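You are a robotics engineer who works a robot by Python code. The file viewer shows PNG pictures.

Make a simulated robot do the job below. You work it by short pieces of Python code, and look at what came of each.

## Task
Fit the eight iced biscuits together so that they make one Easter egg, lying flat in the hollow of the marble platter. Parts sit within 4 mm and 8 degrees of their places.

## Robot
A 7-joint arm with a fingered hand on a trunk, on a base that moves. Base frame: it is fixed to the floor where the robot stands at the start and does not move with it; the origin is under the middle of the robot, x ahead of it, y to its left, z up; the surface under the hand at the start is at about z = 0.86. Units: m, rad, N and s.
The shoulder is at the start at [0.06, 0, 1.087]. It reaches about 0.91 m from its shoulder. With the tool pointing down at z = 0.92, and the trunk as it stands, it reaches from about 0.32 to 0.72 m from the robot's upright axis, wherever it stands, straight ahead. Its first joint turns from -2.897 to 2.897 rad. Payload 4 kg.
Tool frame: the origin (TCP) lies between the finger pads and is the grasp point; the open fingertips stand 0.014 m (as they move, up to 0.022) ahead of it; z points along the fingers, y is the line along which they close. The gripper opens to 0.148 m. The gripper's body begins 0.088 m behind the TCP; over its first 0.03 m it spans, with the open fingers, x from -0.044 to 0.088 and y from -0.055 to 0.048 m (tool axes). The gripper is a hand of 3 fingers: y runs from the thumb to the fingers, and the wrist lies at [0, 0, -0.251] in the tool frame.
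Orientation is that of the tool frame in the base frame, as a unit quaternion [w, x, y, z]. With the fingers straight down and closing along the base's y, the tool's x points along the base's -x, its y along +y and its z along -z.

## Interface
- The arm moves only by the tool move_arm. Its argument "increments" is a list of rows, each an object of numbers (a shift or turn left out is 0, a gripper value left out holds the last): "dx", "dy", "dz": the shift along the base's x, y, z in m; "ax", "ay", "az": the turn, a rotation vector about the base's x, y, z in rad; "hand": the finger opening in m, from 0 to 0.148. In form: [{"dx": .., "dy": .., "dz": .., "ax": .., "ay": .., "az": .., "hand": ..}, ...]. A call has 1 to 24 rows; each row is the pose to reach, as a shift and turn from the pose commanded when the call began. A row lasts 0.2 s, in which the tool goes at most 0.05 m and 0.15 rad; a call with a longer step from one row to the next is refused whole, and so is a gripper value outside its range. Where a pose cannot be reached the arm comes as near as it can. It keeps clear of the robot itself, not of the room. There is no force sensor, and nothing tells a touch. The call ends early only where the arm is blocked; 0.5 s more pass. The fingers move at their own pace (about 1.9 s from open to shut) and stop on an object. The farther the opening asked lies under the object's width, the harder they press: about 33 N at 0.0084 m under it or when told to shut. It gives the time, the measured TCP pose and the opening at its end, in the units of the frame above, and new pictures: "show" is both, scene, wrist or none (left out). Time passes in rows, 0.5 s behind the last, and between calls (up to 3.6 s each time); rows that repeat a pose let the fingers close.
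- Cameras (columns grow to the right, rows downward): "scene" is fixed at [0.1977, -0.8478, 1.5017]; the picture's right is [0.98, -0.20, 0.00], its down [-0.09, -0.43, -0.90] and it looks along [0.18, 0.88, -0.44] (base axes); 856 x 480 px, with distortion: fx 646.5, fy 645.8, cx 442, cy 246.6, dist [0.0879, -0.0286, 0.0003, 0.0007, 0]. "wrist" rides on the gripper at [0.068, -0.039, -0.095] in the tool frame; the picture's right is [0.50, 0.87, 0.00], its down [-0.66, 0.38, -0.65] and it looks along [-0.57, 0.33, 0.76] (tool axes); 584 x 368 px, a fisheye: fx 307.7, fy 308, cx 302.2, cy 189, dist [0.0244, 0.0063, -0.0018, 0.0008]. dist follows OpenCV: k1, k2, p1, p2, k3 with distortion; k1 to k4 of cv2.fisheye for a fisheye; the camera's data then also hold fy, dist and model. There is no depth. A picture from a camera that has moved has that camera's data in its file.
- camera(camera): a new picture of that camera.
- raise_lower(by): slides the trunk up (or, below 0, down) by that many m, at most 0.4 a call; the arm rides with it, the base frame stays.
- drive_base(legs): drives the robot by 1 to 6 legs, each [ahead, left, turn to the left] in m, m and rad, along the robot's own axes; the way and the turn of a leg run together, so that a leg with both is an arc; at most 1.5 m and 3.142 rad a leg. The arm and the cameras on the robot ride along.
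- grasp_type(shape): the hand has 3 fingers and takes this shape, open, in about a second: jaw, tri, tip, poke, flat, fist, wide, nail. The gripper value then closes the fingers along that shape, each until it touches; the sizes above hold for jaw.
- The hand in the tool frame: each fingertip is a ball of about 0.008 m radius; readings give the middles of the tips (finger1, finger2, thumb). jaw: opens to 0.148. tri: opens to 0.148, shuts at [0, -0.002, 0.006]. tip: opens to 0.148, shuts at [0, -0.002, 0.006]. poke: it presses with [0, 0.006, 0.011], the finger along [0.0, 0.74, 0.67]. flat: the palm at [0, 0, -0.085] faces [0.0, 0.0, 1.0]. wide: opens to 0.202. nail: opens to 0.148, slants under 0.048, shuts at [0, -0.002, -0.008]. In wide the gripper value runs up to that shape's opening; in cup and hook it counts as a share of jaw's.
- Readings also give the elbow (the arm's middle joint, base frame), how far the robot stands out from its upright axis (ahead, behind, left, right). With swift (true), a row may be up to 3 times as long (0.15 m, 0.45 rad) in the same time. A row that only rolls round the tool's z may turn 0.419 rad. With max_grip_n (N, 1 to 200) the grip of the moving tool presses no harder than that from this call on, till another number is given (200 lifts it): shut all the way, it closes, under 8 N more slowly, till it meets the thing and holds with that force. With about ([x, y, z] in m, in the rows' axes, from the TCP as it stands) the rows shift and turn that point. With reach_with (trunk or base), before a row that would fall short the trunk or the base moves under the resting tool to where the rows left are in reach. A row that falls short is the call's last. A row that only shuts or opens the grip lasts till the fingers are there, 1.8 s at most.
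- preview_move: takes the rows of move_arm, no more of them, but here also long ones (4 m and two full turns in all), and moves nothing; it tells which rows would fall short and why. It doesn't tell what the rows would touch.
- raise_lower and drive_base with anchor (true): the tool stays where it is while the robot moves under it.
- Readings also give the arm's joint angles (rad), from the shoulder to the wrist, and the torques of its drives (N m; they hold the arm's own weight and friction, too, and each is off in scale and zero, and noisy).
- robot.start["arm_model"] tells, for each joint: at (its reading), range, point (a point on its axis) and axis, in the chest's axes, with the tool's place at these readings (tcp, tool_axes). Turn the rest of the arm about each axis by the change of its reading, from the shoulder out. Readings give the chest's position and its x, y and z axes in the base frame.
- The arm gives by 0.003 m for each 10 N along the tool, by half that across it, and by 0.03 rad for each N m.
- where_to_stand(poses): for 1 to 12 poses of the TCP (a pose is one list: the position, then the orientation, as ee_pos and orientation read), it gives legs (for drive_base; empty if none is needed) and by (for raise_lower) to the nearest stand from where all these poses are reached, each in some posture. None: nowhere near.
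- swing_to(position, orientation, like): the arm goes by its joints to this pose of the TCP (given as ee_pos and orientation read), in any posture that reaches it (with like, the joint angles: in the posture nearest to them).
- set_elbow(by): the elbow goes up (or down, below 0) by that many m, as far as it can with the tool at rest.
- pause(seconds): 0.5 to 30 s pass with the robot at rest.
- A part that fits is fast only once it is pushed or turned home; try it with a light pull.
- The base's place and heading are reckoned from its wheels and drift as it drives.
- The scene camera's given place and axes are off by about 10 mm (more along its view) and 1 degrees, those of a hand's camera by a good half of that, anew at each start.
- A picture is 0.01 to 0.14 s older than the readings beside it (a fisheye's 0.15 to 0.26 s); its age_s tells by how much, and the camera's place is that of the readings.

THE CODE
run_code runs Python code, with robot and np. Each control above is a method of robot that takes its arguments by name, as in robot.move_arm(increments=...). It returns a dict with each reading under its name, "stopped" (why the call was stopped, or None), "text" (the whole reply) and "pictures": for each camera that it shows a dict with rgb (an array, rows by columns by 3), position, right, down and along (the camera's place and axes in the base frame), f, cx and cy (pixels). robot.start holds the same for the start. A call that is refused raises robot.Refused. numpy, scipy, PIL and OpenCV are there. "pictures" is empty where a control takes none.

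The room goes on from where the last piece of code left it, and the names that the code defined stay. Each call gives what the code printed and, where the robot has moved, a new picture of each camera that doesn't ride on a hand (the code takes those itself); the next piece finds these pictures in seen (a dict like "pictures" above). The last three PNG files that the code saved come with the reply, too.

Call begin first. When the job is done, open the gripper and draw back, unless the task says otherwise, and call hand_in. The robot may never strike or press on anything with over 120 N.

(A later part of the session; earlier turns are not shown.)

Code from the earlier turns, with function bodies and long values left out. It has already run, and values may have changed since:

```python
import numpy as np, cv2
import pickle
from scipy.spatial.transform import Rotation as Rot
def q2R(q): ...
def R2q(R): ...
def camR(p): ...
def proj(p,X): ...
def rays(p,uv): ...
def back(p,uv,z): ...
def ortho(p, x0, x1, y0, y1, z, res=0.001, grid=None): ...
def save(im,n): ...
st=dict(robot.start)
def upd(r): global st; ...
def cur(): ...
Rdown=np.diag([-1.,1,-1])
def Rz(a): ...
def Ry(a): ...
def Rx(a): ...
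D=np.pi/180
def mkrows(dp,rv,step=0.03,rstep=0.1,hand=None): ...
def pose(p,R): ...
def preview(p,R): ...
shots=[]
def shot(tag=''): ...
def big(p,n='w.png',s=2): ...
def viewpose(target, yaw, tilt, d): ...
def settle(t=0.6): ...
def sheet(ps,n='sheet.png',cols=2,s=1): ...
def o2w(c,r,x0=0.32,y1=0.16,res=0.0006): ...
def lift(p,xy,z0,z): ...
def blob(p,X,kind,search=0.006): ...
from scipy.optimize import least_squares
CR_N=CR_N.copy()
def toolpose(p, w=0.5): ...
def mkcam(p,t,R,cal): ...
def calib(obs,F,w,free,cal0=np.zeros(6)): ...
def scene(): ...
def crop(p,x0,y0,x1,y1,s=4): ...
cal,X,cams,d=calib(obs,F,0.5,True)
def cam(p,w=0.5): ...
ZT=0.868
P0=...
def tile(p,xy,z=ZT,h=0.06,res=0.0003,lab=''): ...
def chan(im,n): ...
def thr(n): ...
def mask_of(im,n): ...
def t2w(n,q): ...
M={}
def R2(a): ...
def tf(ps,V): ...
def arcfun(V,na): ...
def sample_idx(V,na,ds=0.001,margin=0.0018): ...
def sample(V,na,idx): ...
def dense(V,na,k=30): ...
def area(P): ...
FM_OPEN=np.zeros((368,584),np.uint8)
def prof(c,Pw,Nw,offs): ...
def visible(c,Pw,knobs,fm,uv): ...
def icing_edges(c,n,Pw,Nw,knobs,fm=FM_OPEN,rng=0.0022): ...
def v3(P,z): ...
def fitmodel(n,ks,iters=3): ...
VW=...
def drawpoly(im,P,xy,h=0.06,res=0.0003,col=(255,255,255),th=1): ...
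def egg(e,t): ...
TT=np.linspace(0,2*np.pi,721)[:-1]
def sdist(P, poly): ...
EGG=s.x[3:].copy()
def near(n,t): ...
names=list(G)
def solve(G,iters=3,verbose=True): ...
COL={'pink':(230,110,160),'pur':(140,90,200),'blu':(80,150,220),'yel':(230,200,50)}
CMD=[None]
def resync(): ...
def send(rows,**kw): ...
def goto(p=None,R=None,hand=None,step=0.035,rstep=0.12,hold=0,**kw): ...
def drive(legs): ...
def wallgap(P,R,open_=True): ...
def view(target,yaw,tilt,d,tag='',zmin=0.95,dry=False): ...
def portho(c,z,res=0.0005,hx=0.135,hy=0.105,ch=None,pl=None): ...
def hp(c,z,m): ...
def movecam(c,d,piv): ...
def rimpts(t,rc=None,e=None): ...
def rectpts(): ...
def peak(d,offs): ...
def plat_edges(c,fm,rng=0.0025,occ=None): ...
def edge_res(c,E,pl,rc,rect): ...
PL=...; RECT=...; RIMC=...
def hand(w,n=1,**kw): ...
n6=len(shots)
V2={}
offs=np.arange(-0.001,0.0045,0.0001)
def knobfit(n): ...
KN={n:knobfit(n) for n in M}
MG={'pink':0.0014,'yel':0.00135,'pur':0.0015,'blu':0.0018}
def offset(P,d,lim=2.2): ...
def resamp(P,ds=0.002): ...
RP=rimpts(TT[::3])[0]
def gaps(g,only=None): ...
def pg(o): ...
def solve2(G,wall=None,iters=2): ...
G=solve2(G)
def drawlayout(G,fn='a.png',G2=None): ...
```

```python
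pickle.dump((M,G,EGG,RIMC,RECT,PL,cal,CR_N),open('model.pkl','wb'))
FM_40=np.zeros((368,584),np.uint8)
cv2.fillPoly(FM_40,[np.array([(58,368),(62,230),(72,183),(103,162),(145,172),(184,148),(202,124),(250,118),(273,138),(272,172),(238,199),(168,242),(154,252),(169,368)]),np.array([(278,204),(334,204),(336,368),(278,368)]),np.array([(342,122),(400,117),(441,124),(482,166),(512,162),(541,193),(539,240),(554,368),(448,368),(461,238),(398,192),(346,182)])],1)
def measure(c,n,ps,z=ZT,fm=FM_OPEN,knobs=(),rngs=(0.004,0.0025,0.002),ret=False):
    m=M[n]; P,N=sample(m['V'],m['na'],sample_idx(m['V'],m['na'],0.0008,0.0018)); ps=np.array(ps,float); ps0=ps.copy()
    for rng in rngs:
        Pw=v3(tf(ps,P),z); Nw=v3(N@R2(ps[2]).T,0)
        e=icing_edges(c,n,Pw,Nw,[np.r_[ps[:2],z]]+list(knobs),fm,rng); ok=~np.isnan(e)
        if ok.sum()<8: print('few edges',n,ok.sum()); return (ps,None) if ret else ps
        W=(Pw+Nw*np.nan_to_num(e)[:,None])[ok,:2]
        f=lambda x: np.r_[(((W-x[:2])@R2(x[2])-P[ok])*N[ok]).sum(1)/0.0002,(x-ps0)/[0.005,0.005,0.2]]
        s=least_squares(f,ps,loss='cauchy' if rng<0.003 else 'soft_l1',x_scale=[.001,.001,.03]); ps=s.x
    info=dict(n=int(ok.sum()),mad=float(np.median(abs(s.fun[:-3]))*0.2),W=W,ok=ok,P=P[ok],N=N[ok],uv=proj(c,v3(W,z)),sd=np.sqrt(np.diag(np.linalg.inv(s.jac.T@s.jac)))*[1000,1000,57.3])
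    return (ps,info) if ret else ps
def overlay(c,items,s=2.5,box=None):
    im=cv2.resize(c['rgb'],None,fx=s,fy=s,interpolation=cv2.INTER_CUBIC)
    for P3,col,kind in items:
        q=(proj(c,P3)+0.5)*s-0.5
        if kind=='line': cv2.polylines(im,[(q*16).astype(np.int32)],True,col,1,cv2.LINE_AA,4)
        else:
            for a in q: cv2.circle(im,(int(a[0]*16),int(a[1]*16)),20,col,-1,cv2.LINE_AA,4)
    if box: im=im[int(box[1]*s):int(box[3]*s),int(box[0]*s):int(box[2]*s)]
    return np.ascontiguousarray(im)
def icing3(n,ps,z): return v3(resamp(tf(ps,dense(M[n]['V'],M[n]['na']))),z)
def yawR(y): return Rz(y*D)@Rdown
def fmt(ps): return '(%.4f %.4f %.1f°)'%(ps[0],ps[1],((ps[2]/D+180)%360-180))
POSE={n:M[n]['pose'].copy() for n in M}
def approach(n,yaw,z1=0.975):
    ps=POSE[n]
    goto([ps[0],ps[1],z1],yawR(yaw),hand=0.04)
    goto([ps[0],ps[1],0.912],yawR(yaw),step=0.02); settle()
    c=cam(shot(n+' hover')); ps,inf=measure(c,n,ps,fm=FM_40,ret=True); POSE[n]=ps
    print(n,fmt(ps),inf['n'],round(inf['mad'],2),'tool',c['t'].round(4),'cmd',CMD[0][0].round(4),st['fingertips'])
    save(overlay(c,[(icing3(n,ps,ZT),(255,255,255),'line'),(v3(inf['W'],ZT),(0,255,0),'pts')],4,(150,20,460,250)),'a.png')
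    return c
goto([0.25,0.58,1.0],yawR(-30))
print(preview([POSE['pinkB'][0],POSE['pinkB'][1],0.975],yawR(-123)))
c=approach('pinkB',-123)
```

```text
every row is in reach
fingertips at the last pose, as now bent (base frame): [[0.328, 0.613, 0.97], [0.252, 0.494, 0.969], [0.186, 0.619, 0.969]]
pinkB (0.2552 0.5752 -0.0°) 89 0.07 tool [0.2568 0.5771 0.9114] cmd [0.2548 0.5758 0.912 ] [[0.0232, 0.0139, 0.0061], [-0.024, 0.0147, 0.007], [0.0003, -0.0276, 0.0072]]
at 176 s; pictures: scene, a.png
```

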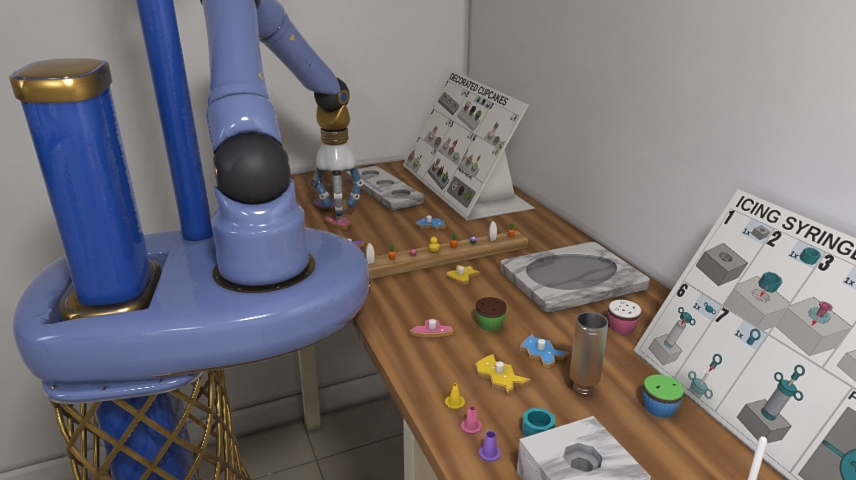

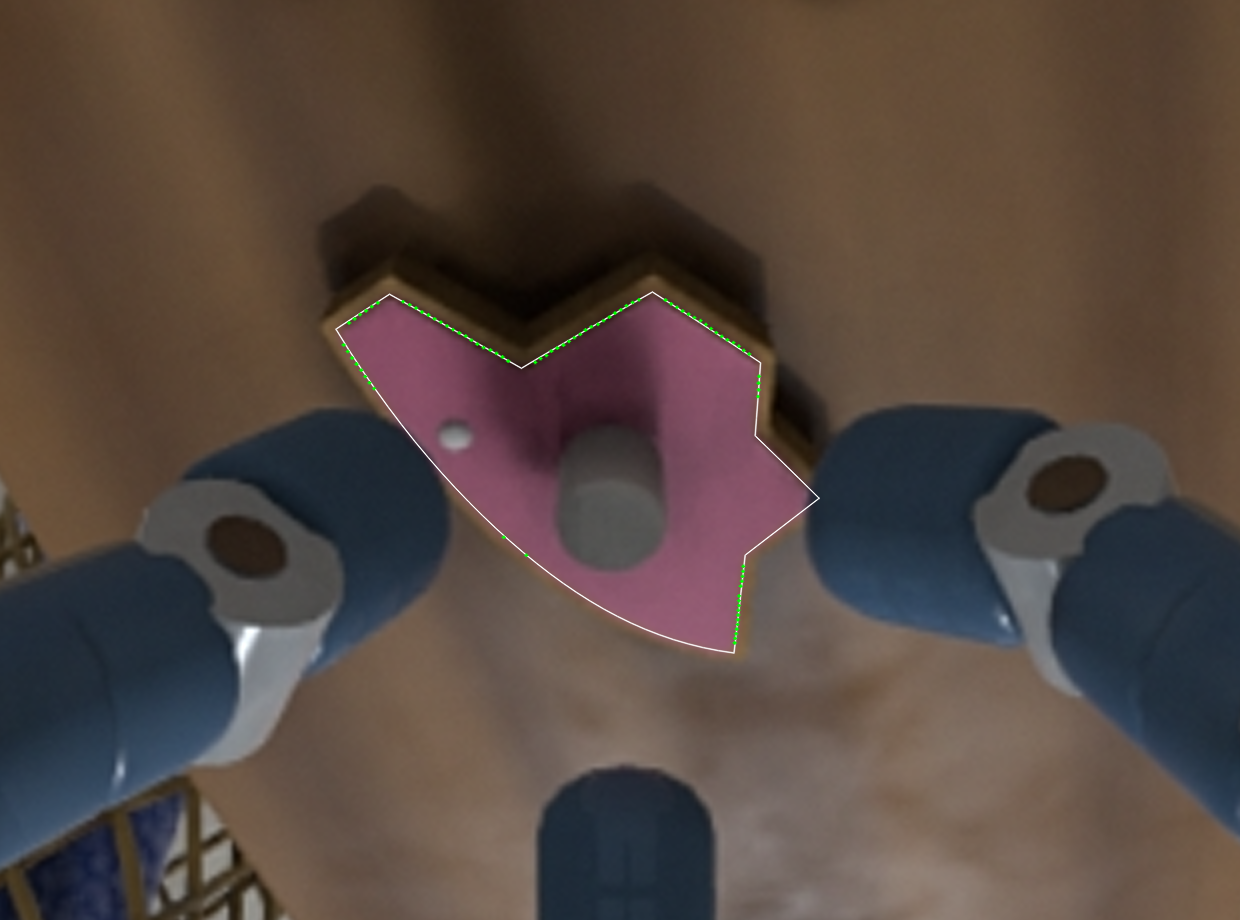

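```python
def rel(d,yaw=0.,step=0.01,hold=1,**kw):
    p,R=CMD[0]; return goto(p+np.array(d),Rz(yaw)@R,step=step,hold=hold,**kw)
ZG=0.8835
def descend(n,c):
    ps=POSE[n]; d=ps[:2]-c['t'][:2]
    rel([d[0],d[1],0.897-c['t'][2]],step=0.008); settle(0.5)
    c=cam(shot(n+' low')); ps,inf=measure(c,n,ps,fm=FM_40,ret=True); POSE[n]=ps; d=ps[:2]-c['t'][:2]
    print('low',fmt(ps),inf['n'],round(inf['mad'],2),'off mm',(d*1000).round(1),'tool',c['t'].round(4),'cmd',CMD[0][0].round(4))
    rel([d[0],d[1],ZG-c['t'][2]],step=0.005); settle(0.5)
    c=cam(shot(n+' down')); ps,inf=measure(c,n,ps,fm=FM_40,ret=True); POSE[n]=ps; d=ps[:2]-c['t'][:2]
    print('down',fmt(ps),inf['n'],round(inf['mad'],2),'off mm',(d*1000).round(1),'tool',c['t'].round(4),'cmd',CMD[0][0].round(4),'tilt',(c['R'][:2,2]*1000).round(1))
    return c
c=descend('pinkB',c)
big(c,'a.png')
```

```text
low (0.2555 0.5756 -0.3°) 74 0.05 off mm [1.  0.6] tool [0.2544 0.5749 0.898 ] cmd [0.2532 0.5739 0.8976]
down (0.2554 0.5759 -0.1°) 50 0.05 off mm [1.5 0.7] tool [0.254  0.5752 0.8835] cmd [0.2542 0.5746 0.8831] tilt [-4.1  3.9]
at 179 s; pictures: scene, a.png
```

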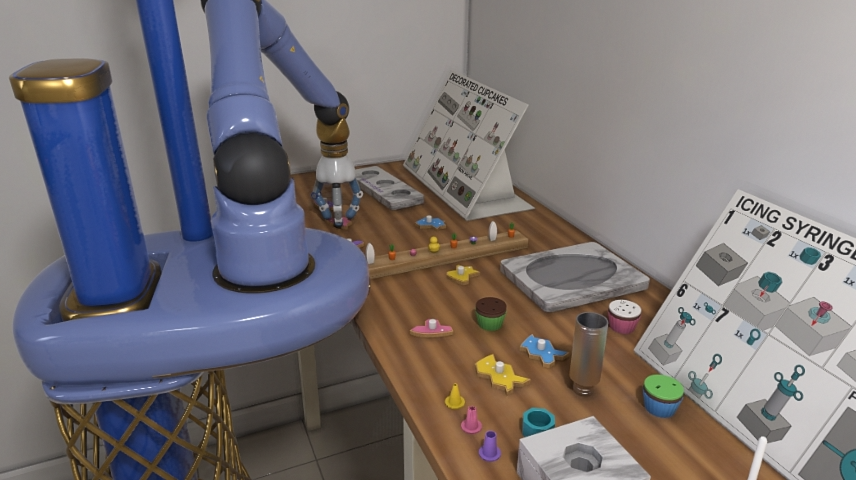

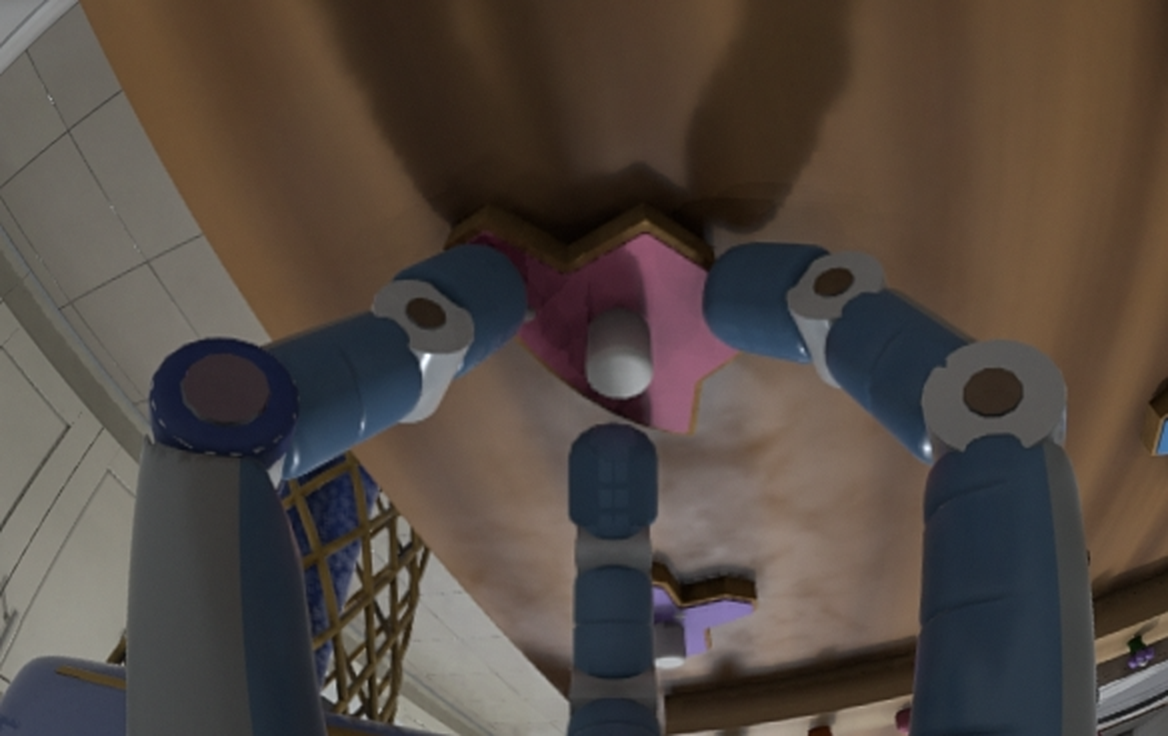

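```python
rel([0.0012,0.0006,0]); settle(0.5)
c0=cam(shot('pre')); print(c0['t'].round(4),fmt(measure(c0,'pinkB',POSE['pinkB'],fm=FM_40)))
r=hand(0.0,3,max_grip_n=10); settle(0.5); print(st['grip_width'],st['fingertips'])
c1=cam(shot('closed')); print(c1['t'].round(4))
save(np.hstack([crop(c0,190,70,430,290,3),crop(c1,190,70,430,290,3)]),'a.png'); big(c1,'b.png')
```

```text
[0.2555 0.5744 0.8841] (0.2561 0.5752 0.1°)
0.0122 [[0.0171, 0.0096, 0.0059], [-0.0179, 0.01, 0.0056], [-0.0003, -0.0082, 0.0062]]
[0.2556 0.5747 0.8844]
at 182 s; pictures: scene, a.png, b.png
```

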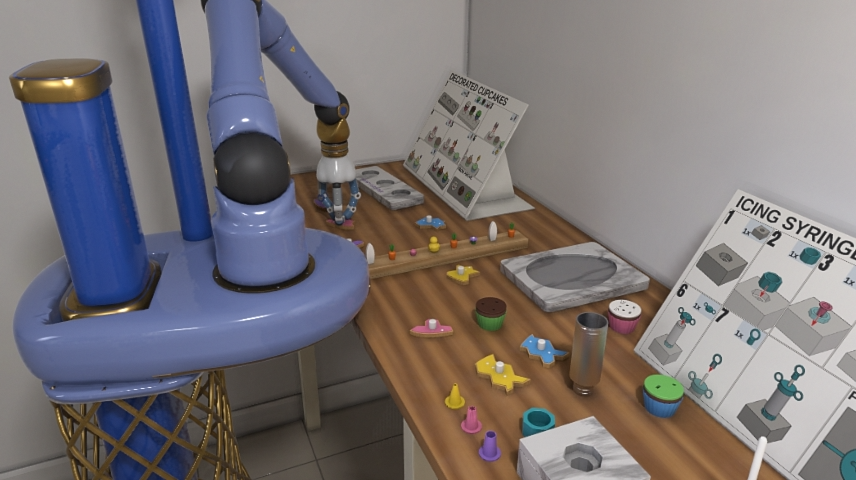

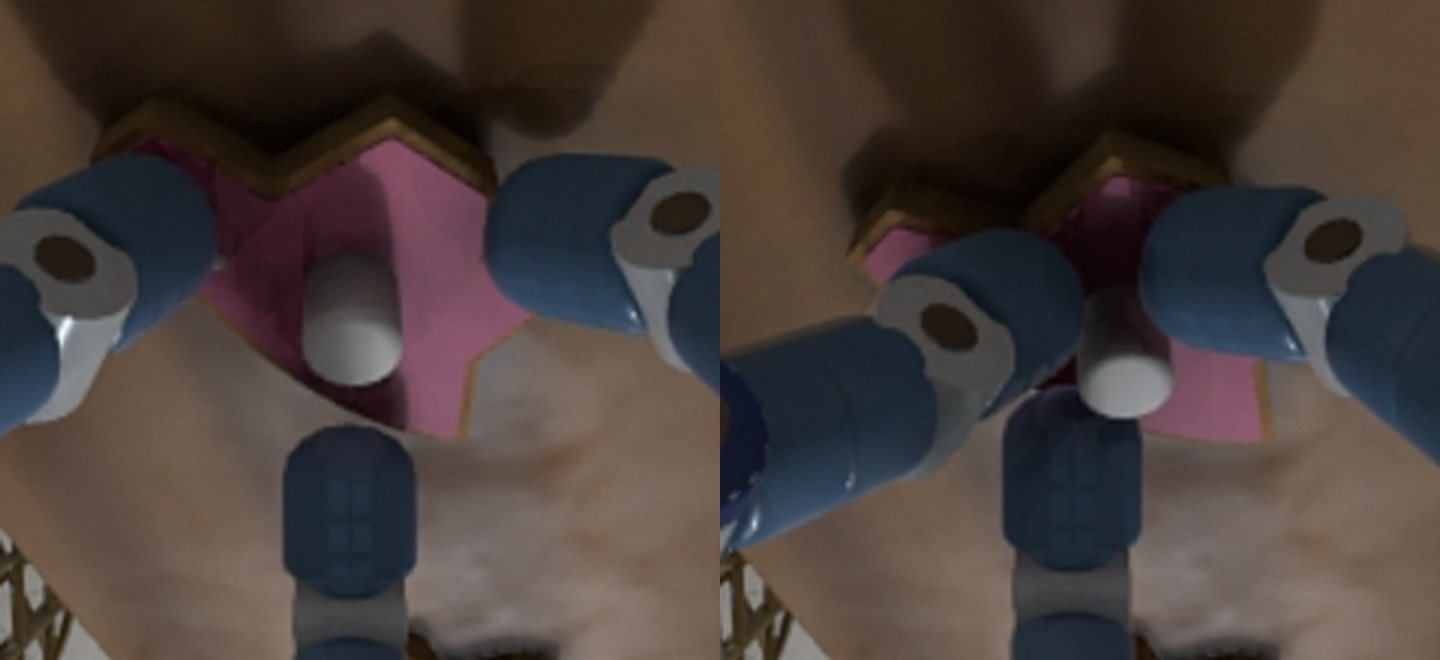

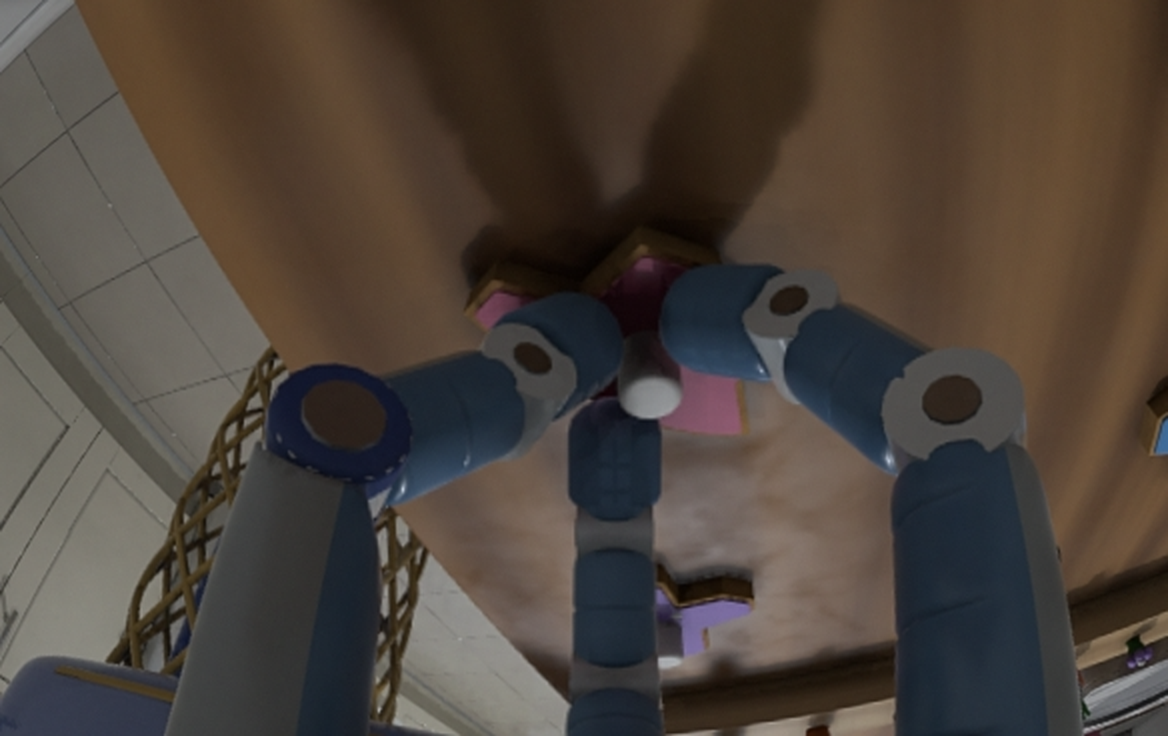

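```python
k=back(c1,[[325,196]],0.882)[0]; print('knob in tool',(c1['R'].T@(k-c1['t'])).round(4))
settle(1.5); print(st['grip_width'],st['fingertips'])
r=hand(0.04,2); print(st['grip_width'],st['fingertips'])
rel([0,0,0.03],step=0.008); settle()
c=cam(shot('after')); ps,inf=measure(c,'pinkB',np.r_[k[:2],13*D],fm=FM_40,rngs=(0.006,0.004,0.003,0.002),ret=True); print(fmt(ps),inf['n'],inf['mad']); POSE['pinkB']=ps
save(overlay(c,[(icing3('pinkB',ps,ZT),(255,255,255),'line'),(v3(inf['W'],ZT),(0,255,0),'pts')],3,(150,20,460,250)),'a.png')
rel([0,0,0.06],step=0.02)
ims=[]
for shp in ['tri','tip','nail']:
    r=upd(robot.grasp_type(shape=shp)); print(shp,r['grip_width'],r['fingertips'])
    for w in [0.045,0.035,0.028,0.022,0.016,0.010,0.0]:
        r=hand(w,3); print('  ',w,r['grip_width'],r['fingertips'])
        if w in (0.028,0.016): ims.append(shot('hand'))
sheet(ims,'b.png')
```

```text
knob in tool [0.0001 0.0088 0.0024]
0.0 [[0.008, 0.0036, 0.0068], [-0.0085, 0.0036, 0.0069], [-0.0004, -0.0052, 0.0071]]
0.0398 [[0.0253, 0.0137, 0.0066], [-0.0235, 0.0144, 0.0051], [-0.0001, -0.028, 0.0057]]
(0.2717 0.5656 13.7°) 77 0.079427356808378
tri 0.1414 [[0.0701, 0.0395, 0.0062], [-0.0698, 0.0396, 0.0062], [0.0, -0.0808, 0.0078]]
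   0.045 0.0447 [[0.0258, 0.0143, 0.0057], [-0.0246, 0.0142, 0.0058], [0.0002, -0.0305, 0.0058]]
   0.035 0.032 [[0.0173, 0.0108, 0.0052], [-0.0173, 0.0091, 0.0044], [-0.0001, -0.0228, 0.0045]]
   0.028 0.0279 [[0.0196, 0.0109, 0.0059], [-0.0188, 0.0104, 0.0056], [0.0004, -0.0218, 0.0062]]
   0.022 0.0215 [[0.0155, 0.0089, 0.0054], [-0.0162, 0.0088, 0.0066], [0.0001, -0.0185, 0.0058]]
   0.016 0.0144 [[0.012, 0.0074, 0.0048], [-0.0129, 0.0072, 0.0047], [-0.0006, -0.0151, 0.0066]]
   0.01 0.01 [[0.0104, 0.0075, 0.006], [-0.0111, 0.0067, 0.0056], [0.0004, -0.0128, 0.0064]]
   0.0 0.0003 [[0.0056, 0.0046, 0.0065], [-0.0056, 0.0041, 0.0056], [0.0, -0.0047, 0.0061]]
tip 0.1429 [[0.0693, 0.0387, 0.0066], [-0.0673, 0.0384, 0.0078], [0.0, -0.0792, 0.0073]]
   0.045 0.0444 [[0.0262, 0.0145, 0.0061], [-0.0263, 0.0149, 0.0046], [0.0, -0.0303, 0.0062]]
   0.035 0.0348 [[0.0218, 0.012, 0.0059], [-0.0218, 0.0132, 0.0064], [-0.0001, -0.0255, 0.006]]
   0.028 0.0271 [[0.0185, 0.0109, 0.0062], [-0.0192, 0.0109, 0.0049], [0.0006, -0.0214, 0.0055]]
   0.022 0.022 [[0.0166, 0.0098, 0.006], [-0.0159, 0.0086, 0.0065], [0.0, -0.0183, 0.0056]]
   0.016 0.0168 [[0.0118, 0.0076, 0.0047], [-0.012, 0.008, 0.0046], [-0.0007, -0.0157, 0.0048]]
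   0.01 0.0107 [[0.0109, 0.0069, 0.0067], [-0.0105, 0.0067, 0.0054], [0.0004, -0.0126, 0.0054]]
   0.0 0.0 [[0.0055, 0.0037, 0.0055], [-0.0062, 0.0034, 0.006], [-0.0001, -0.0061, 0.0058]]
nail 0.1386 [[0.0669, 0.0395, 0.0077], [-0.0682, 0.0389, 0.0081], [-0.0005, -0.0802, 0.0069]]
   0.045 0.0467 [[0.0257, 0.0154, -0.0085], [-0.0257, 0.0142, -0.0081], [0.0002, -0.0301, -0.0084]]
   0.035 0.034 [[0.0223, 0.0129, -0.008], [-0.0222, 0.0132, -0.0072], [0.0004, -0.0259, -0.008]]
   0.028 0.0272 [[0.0182, 0.0104, -0.0078], [-0.0189, 0.0106, -0.0084], [-0.0002, -0.0218, -0.0079]]
   0.022 0.0219 [[0.0167, 0.0083, -0.0087], [-0.0155, 0.0106, -0.0081], [0.0, -0.0199, -0.0083]]
   0.016 0.0161 [[0.0124, 0.0082, -0.0077], [-0.0131, 0.0081, -0.0075], [0.0, -0.0159, -0.0079]]
   0.01 0.0095 [[0.0116, 0.0059, -0.0083], [-0.0109, 0.0061, -0.0081], [-0.0004, -0.0129, -0.0074]]
   0.0 0.0 [[0.0058, 0.0046, -0.007], [-0.0067, 0.0041, -0.0066], [-0.0002, -0.008, -0.0079]]
at 220 s; pictures: scene, a.png, b.png
```

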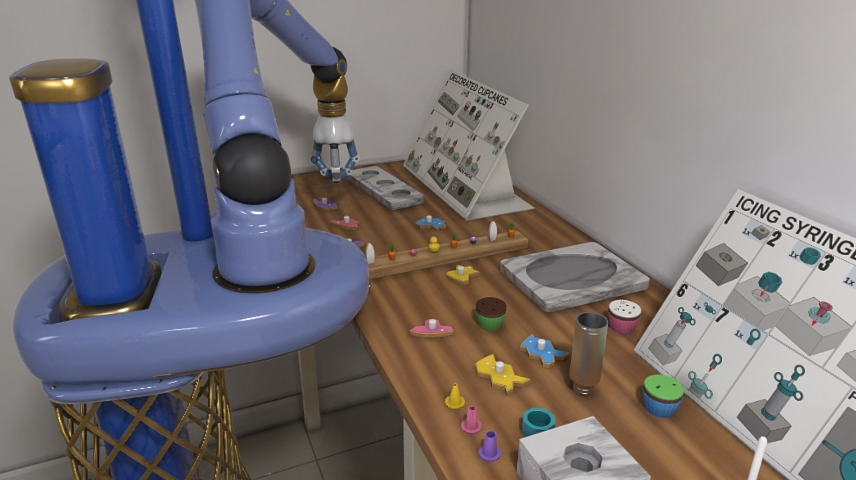

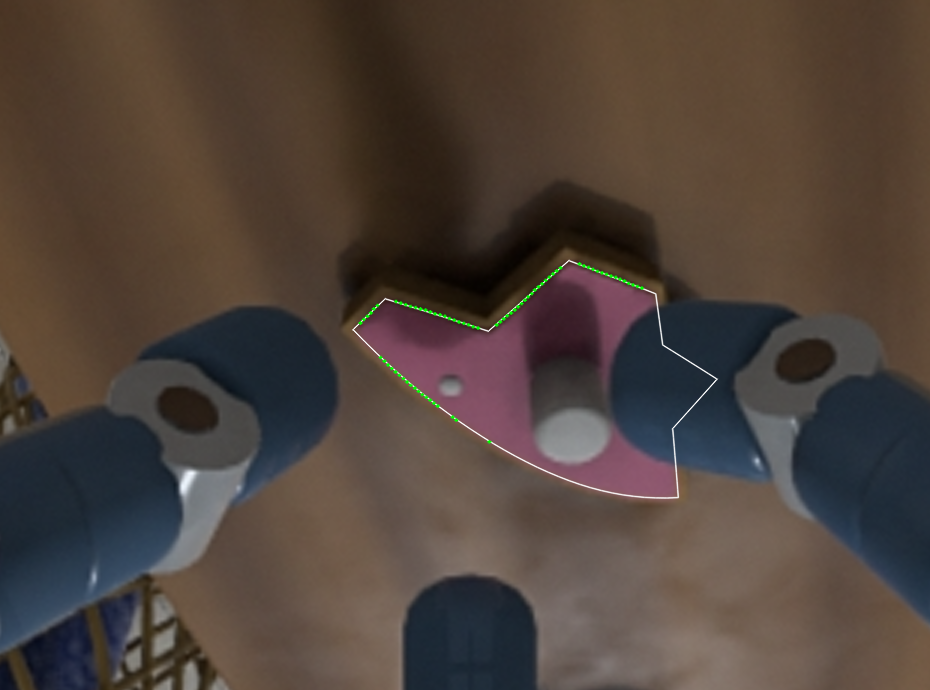

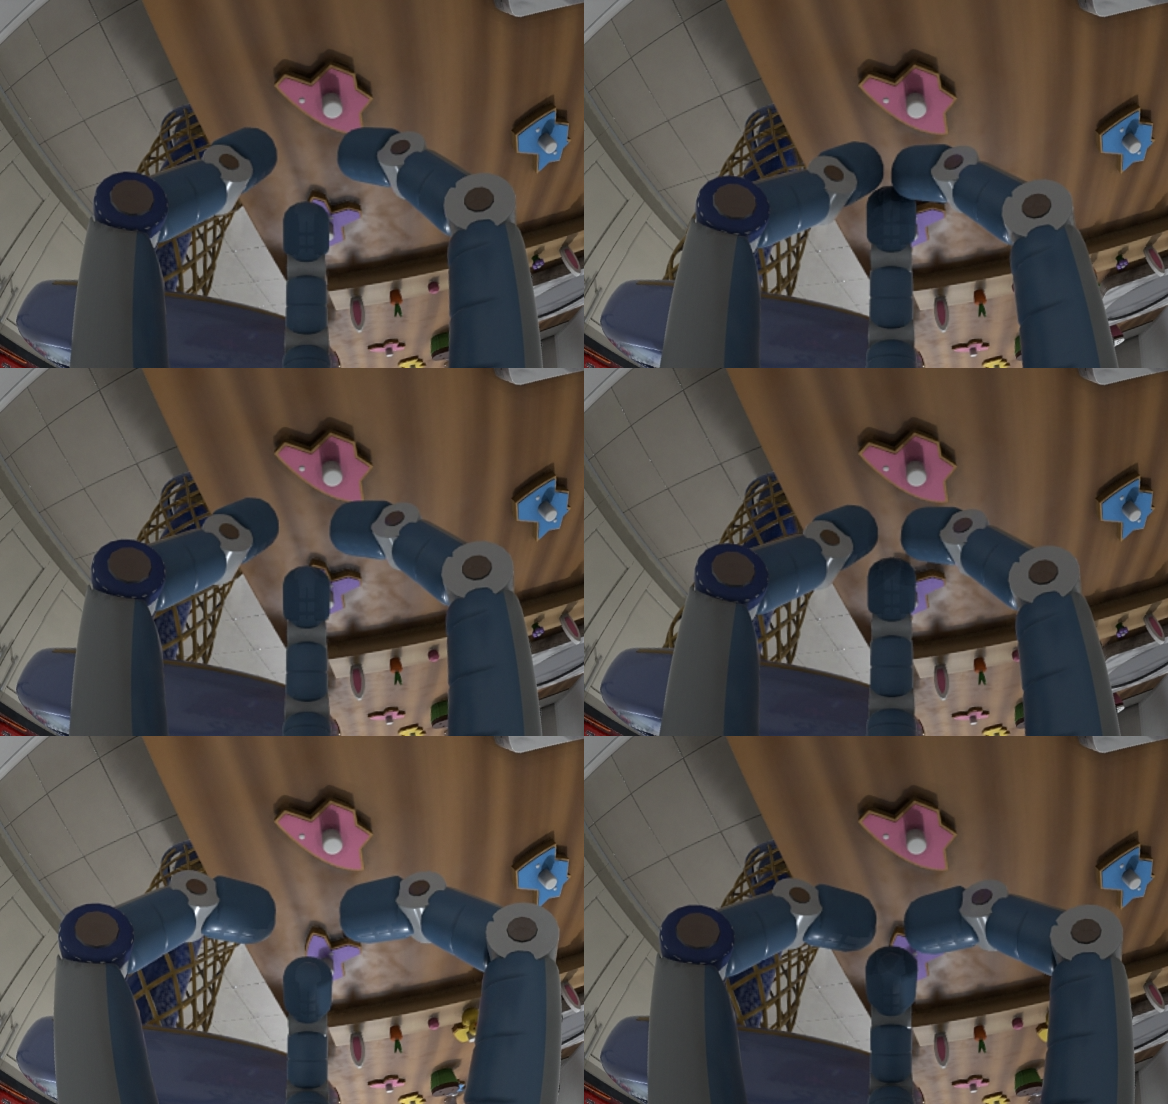

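```python
r=upd(robot.grasp_type(shape='tri'))
hand(0.04,2,max_grip_n=20)
c=approach('pinkB',-110); c=descend('pinkB',c)
ims=[crop(c,190,70,430,290,2)]
for w in [0.028,0.021,0.015,0.010]:
    r=hand(w,2); settle(0.5); print(w,st['grip_width'],st['fingertips']); c=cam(shot('close')); ims.append(crop(c,190,70,430,290,2))
settle(2); print(st['grip_width'],st['fingertips']); c=cam(shot('close')); ims.append(crop(c,190,70,430,290,2))
sheet(ims,'b.png',cols=3)
```

```text
pinkB (0.2727 0.5654 13.7°) 103 0.11 tool [0.272  0.5658 0.9128] cmd [0.2717 0.5656 0.912 ] [[0.0236, 0.0143, 0.0065], [-0.0238, 0.0142, 0.0062], [0.0002, -0.0275, 0.0061]]
low (0.2721 0.5653 13.7°) 74 0.07 off mm [0.4 0.2] tool [0.2717 0.5651 0.8966] cmd [0.2724 0.5652 0.8962]
down (0.2718 0.5650 13.6°) 47 0.07 off mm [ 0.2 -1.2] tool [0.2716 0.5662 0.8837] cmd [0.2729 0.5653 0.8831] tilt [-2.4  1.5]
0.028 0.0289 [[0.0186, 0.0095, 0.0049], [-0.0182, 0.01, 0.0047], [0.0001, -0.0209, 0.004]]
0.021 0.0199 [[0.013, 0.0079, 0.0035], [-0.013, 0.0077, 0.0042], [0.0, -0.0155, 0.0052]]
0.015 0.0156 [[0.0117, 0.006, 0.004], [-0.011, 0.0064, 0.0039], [-0.0009, -0.0125, 0.0051]]
0.01 0.0157 [[0.0096, 0.0065, 0.0024], [-0.0098, 0.0054, 0.003], [-0.0007, -0.0112, 0.0048]]
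0.0157 [[0.0096, 0.0065, 0.0024], [-0.0098, 0.0054, 0.003], [-0.0007, -0.0112, 0.0048]]
at 237 s; pictures: scene, a.png, b.png
```

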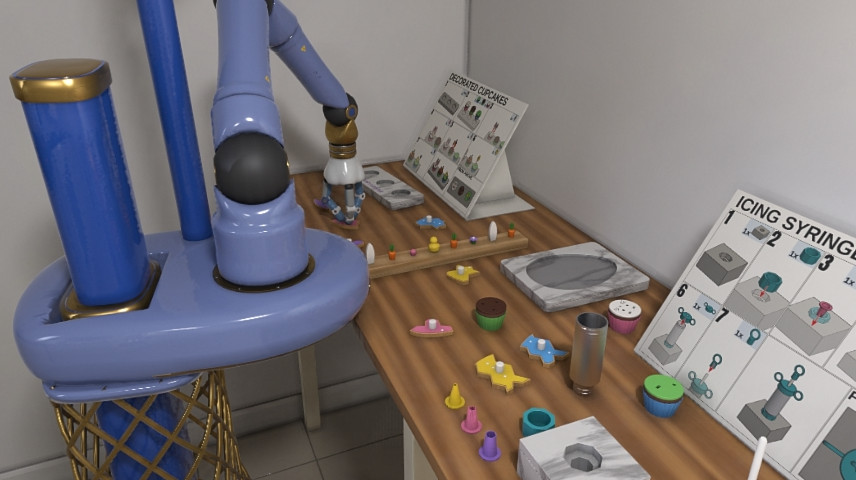

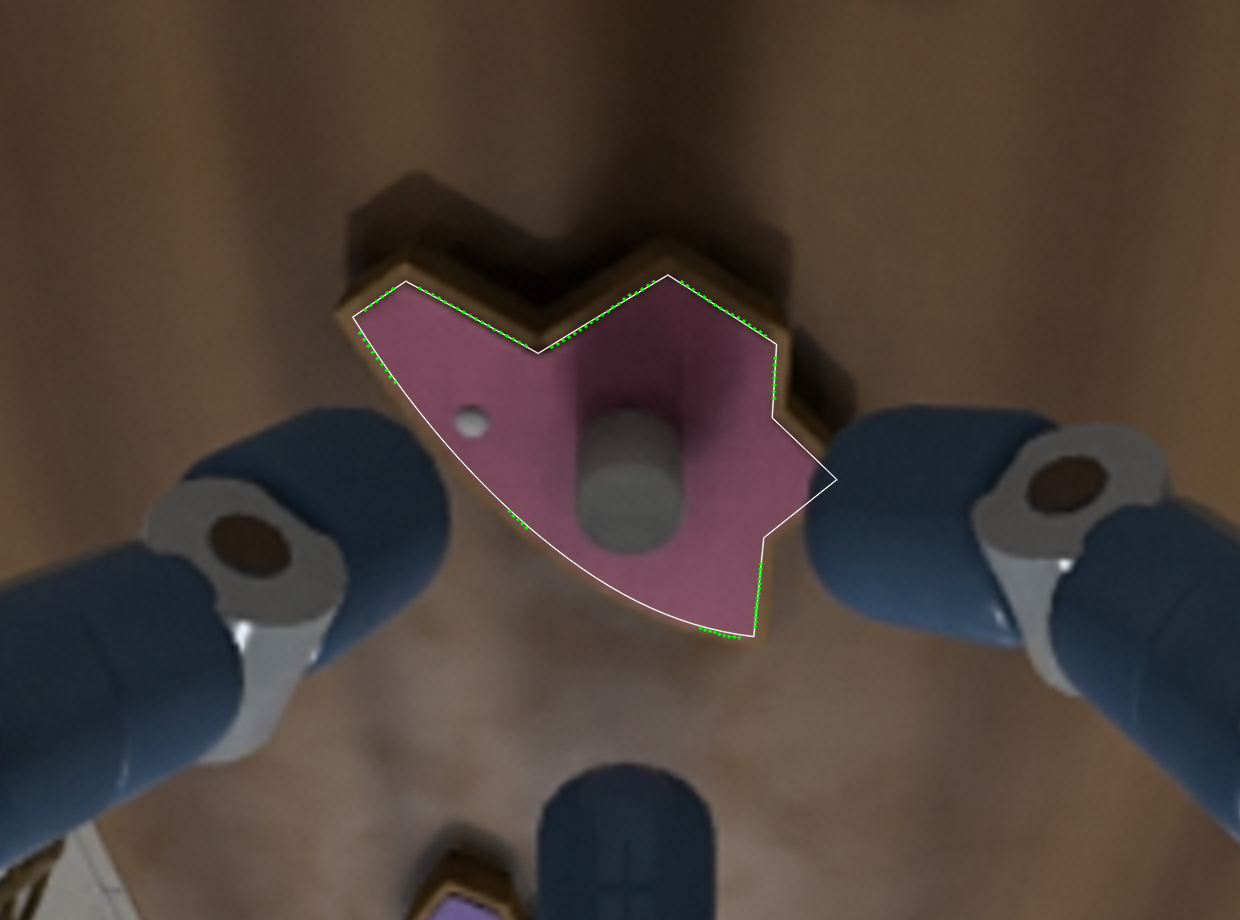

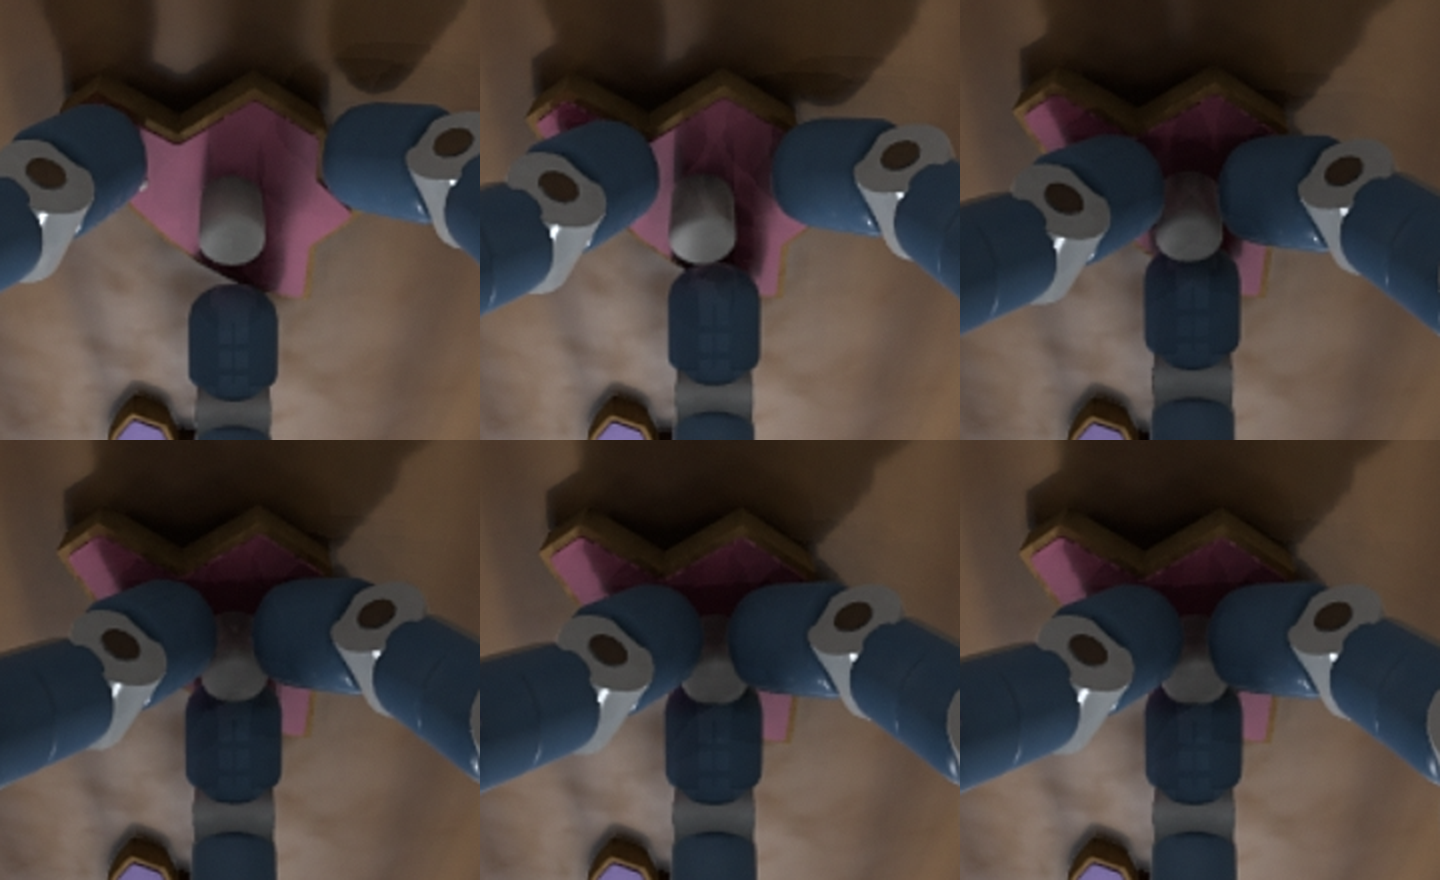

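```python
cg=c
ims=[crop(cg,190,70,430,290,3)]
rel([0,0,0.012],step=0.004); settle(); c2=cam(shot('lift')); ims.append(crop(c2,190,70,430,290,3)); print(st['grip_width'],st['fingertips'])
rel([0,0,0.06],step=0.015); settle(3); c3=cam(shot('lift')); ims.append(crop(c3,190,70,430,290,3)); print(st['grip_width'],st['fingertips'])
s=scene(); ims.append(cv2.resize(crop(s,300,150,396,238,6),(720,660)))
sheet(ims,'a.png'); big(c3,'b.png')
```

```text
0.0157 [[0.0096, 0.0065, 0.0024], [-0.0098, 0.0054, 0.003], [0.0, -0.0126, 0.0046]]
0.0165 [[0.0096, 0.0065, 0.0024], [-0.01, 0.0054, 0.0032], [0.0004, -0.0106, 0.0037]]
at 243 s; pictures: scene, a.png, b.png
```

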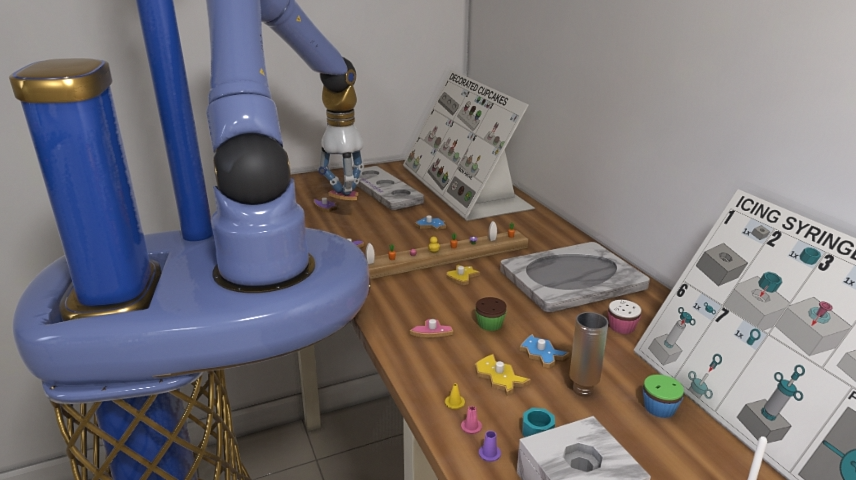

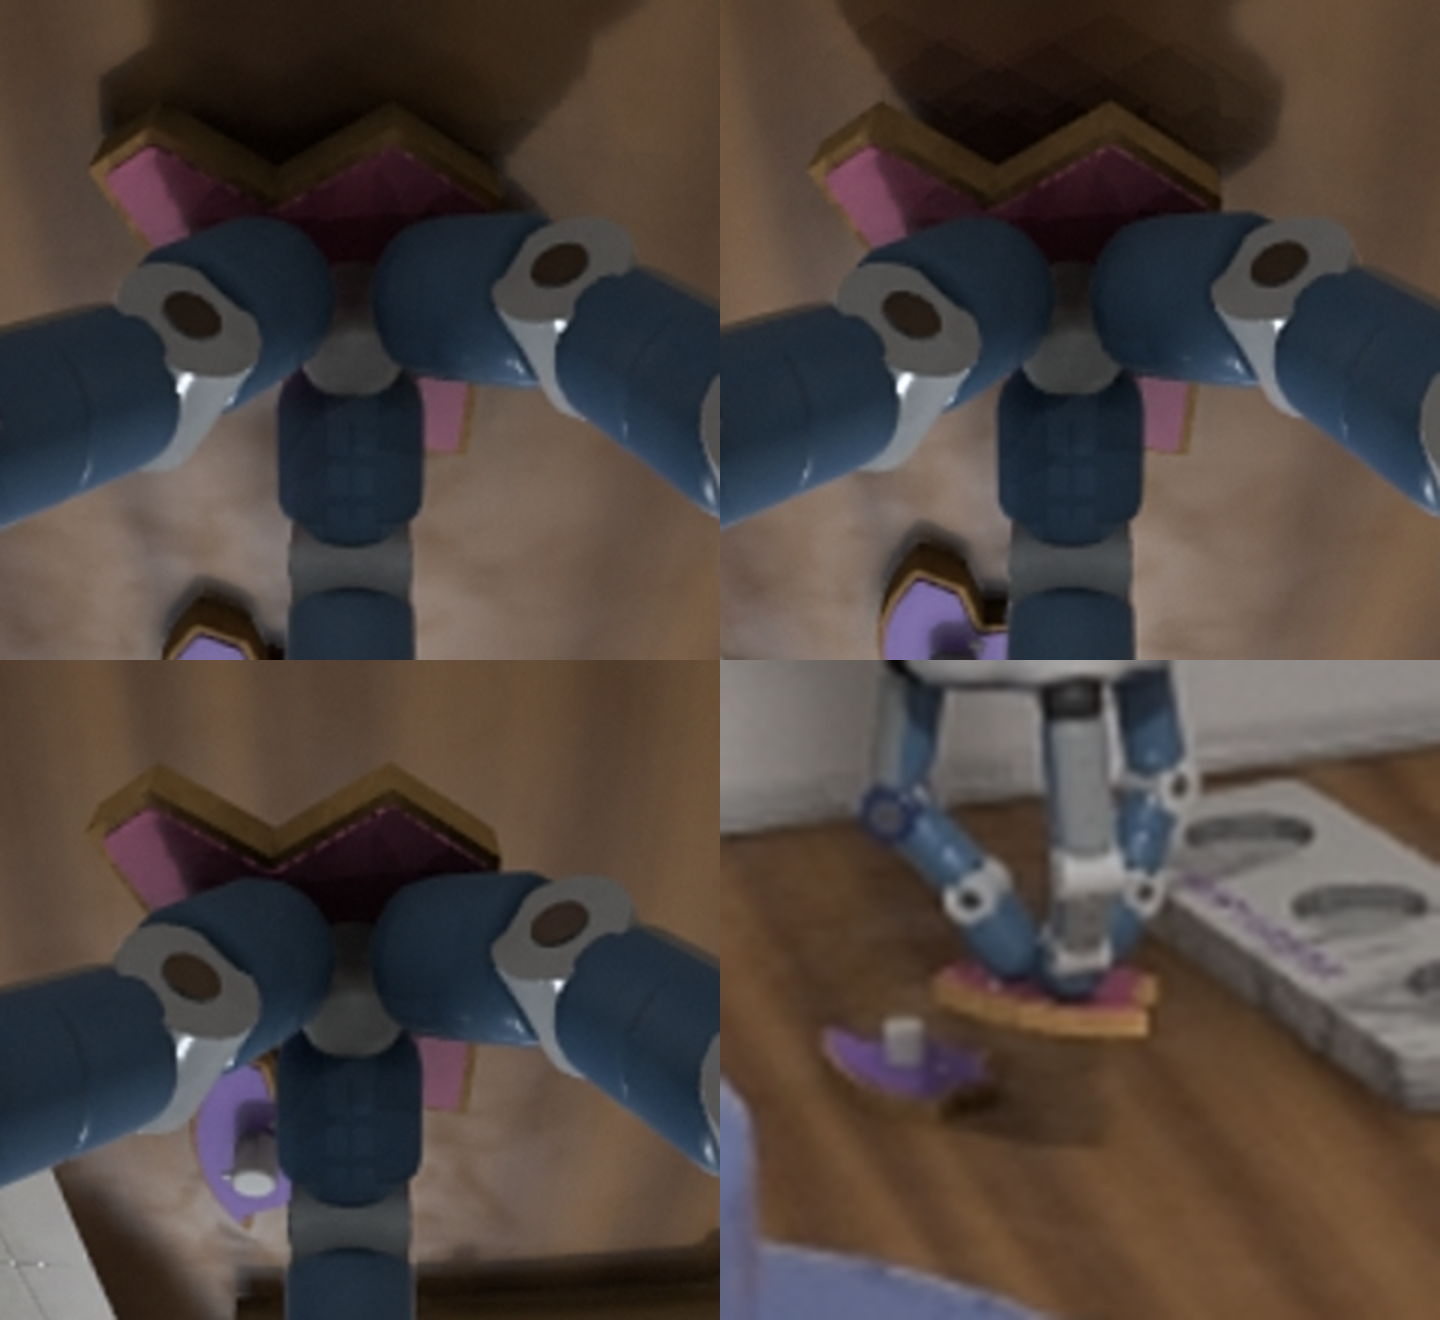

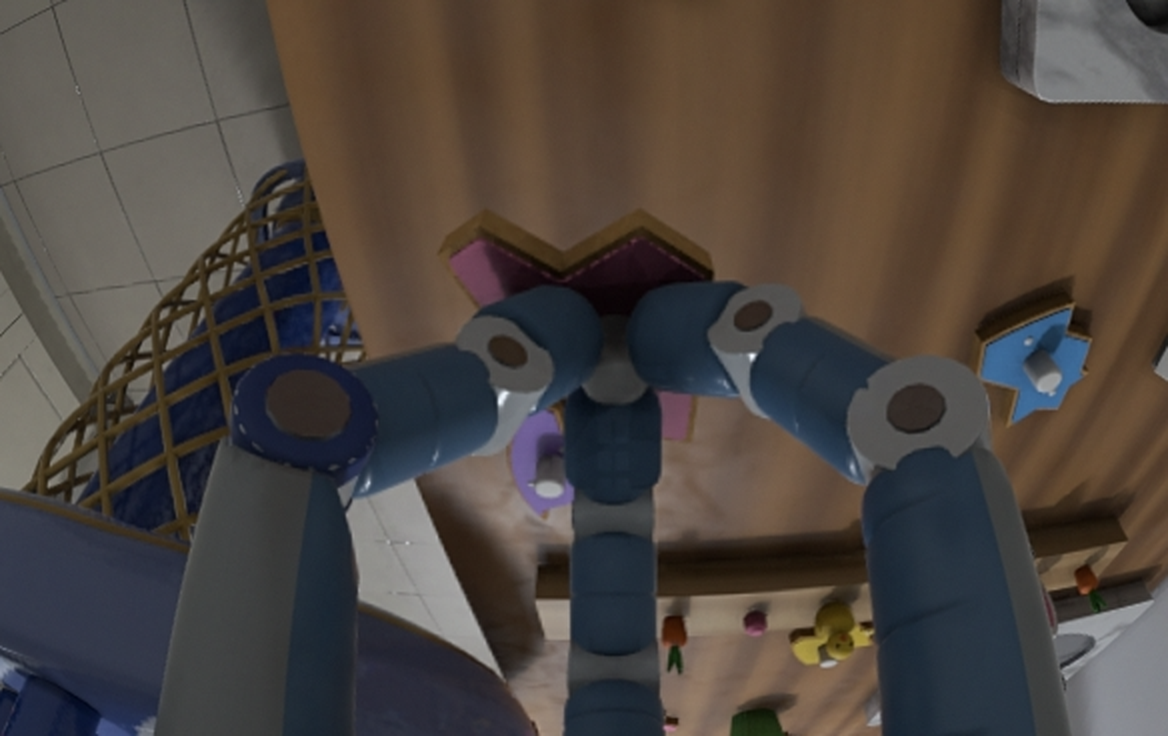

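```python
FM_H=np.zeros((368,584),np.uint8)
cv2.fillPoly(FM_H,[np.array([(74,368),(104,222),(110,188),(148,171),(180,176),(224,166),(232,155),(256,144),(278,138),(298,146),(308,156),(316,142),(345,137),(385,138),(404,148),(410,160),(445,174),(470,170),(498,192),(500,225),(525,280),(545,368),(436,368),(428,248),(385,212),(362,202),(336,200),(336,250),(336,368),(278,368),(278,212),(250,234),(182,253),(184,290),(170,330),(160,368)])],1)
def handcam(c):
    # camera in a frame that rides with the tool: origin TCP, z up
    q=dict(c); return mkcam(c,np.zeros(3),Rdown,cal)
def fit6(c,n,ps,z,fm,tilt0=(0,0),sz=0.0006,st_=0.02,rngs=(0.003,0.002,0.0015),knobs=()):
    m=M[n]; P,N=sample(m['V'],m['na'],sample_idx(m['V'],m['na'],0.0006,0.0015))
    x=np.r_[ps,z,tilt0]; x0=x.copy()
    def place(x):
        Rr=Rot.from_rotvec([x[4],x[5],0]).as_matrix()@Rz(x[2]); return Rr,np.array([x[0],x[1],x[3]])
    for rng in rngs:
        Rr,t=place(x); Pw=v3(P,0)@Rr.T+t; Nw=v3(N,0)@Rr.T
        e=icing_edges(c,n,Pw,Nw,[t]+list(knobs),fm,rng); ok=~np.isnan(e)
        if ok.sum()<8: print('few edges'); return x,None
        W=(Pw+Nw*np.nan_to_num(e)[:,None])[ok]; ry=W-c['position']
        def f(x):
            Rr,t=place(x); o=(c['position']-t)@Rr; d=ry@Rr; q=o[:2]-d[:,:2]*(o[2]/d[:,2:3])
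            return np.r_[((q-P[ok])*N[ok]).sum(1)/0.0003,(x-x0)/[0.005,0.005,0.2,sz,st_,st_]]
        s=least_squares(f,x,loss='cauchy',x_scale=[.001,.001,.03,.001,.03,.03]); x=s.x
    Rr,t=place(x)
    return x,dict(n=int(ok.sum()),mad=float(np.median(abs(s.fun[:-6]))*0.3),W=W,line=v3(resamp(dense(m['V'],m['na'])),0)@Rr.T+t,sd=np.sqrt(np.diag(np.linalg.inv(s.jac.T@s.jac))))
def f6(x): return 'xy(%.2f %.2f) yaw %.2f z %.2f tilt(%.2f %.2f)'%(x[0]*1e3,x[1]*1e3,((x[2]/D+180)%360-180),x[3]*1e3,x[4]/D,x[5]/D)
yaw=-110*D; a0=POSE['pinkB'][2]-yaw; z0=ZT-cg['t'][2]; print(z0)
settle(5); c4=cam(shot('lift'))
for c in [cg,c2,c3,c4]:
    h=handcam(c)
    x,inf=fit6(h,'pinkB',[0,0,a0],z0,FM_H,sz=1e-5,st_=1e-4); print('level',f6(x),inf['n'],round(inf['mad'],3))
    x,inf=fit6(h,'pinkB',[0,0,a0],z0,FM_H); print('   free',f6(x),inf['n'],round(inf['mad'],3),(inf['sd']*[1e3,1e3,57,1e3,57,57]).round(2))
save(overlay(h,[(inf['line'],(255,255,255),'line'),(inf['W'],(0,255,0),'pts')],6,(200,85,390,240)),'a.png')
```

```text
-0.014588823380741522
level xy(-0.66 0.58) yaw 122.96 z -14.59 tilt(0.00 0.00) 105 0.108
   free xy(-0.80 0.33) yaw 122.37 z -13.29 tilt(0.83 -2.22) 106 0.069 [0.28 0.13 0.25 0.36 0.54 1.57]
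level xy(-0.87 0.50) yaw 123.25 z -14.59 tilt(0.00 0.00) 105 0.107
   free xy(-0.81 0.29) yaw 122.47 z -13.14 tilt(1.17 -4.17) 107 0.073 [0.26 0.12 0.26 0.36 0.52 1.63]
level xy(-0.87 0.47) yaw 123.38 z -14.59 tilt(-0.00 -0.00) 106 0.094
   free xy(-0.75 0.26) yaw 122.37 z -13.01 tilt(0.20 -5.98) 106 0.101 [0.27 0.13 0.29 0.38 0.5  1.75]
level xy(-0.97 0.36) yaw 124.10 z -14.59 tilt(-0.00 -0.00) 107 0.087
   free xy(-0.99 0.15) yaw 123.20 z -13.07 tilt(0.19 -4.84) 107 0.085 [0.26 0.13 0.26 0.36 0.49 1.63]
at 248 s; pictures: scene, a.png
```

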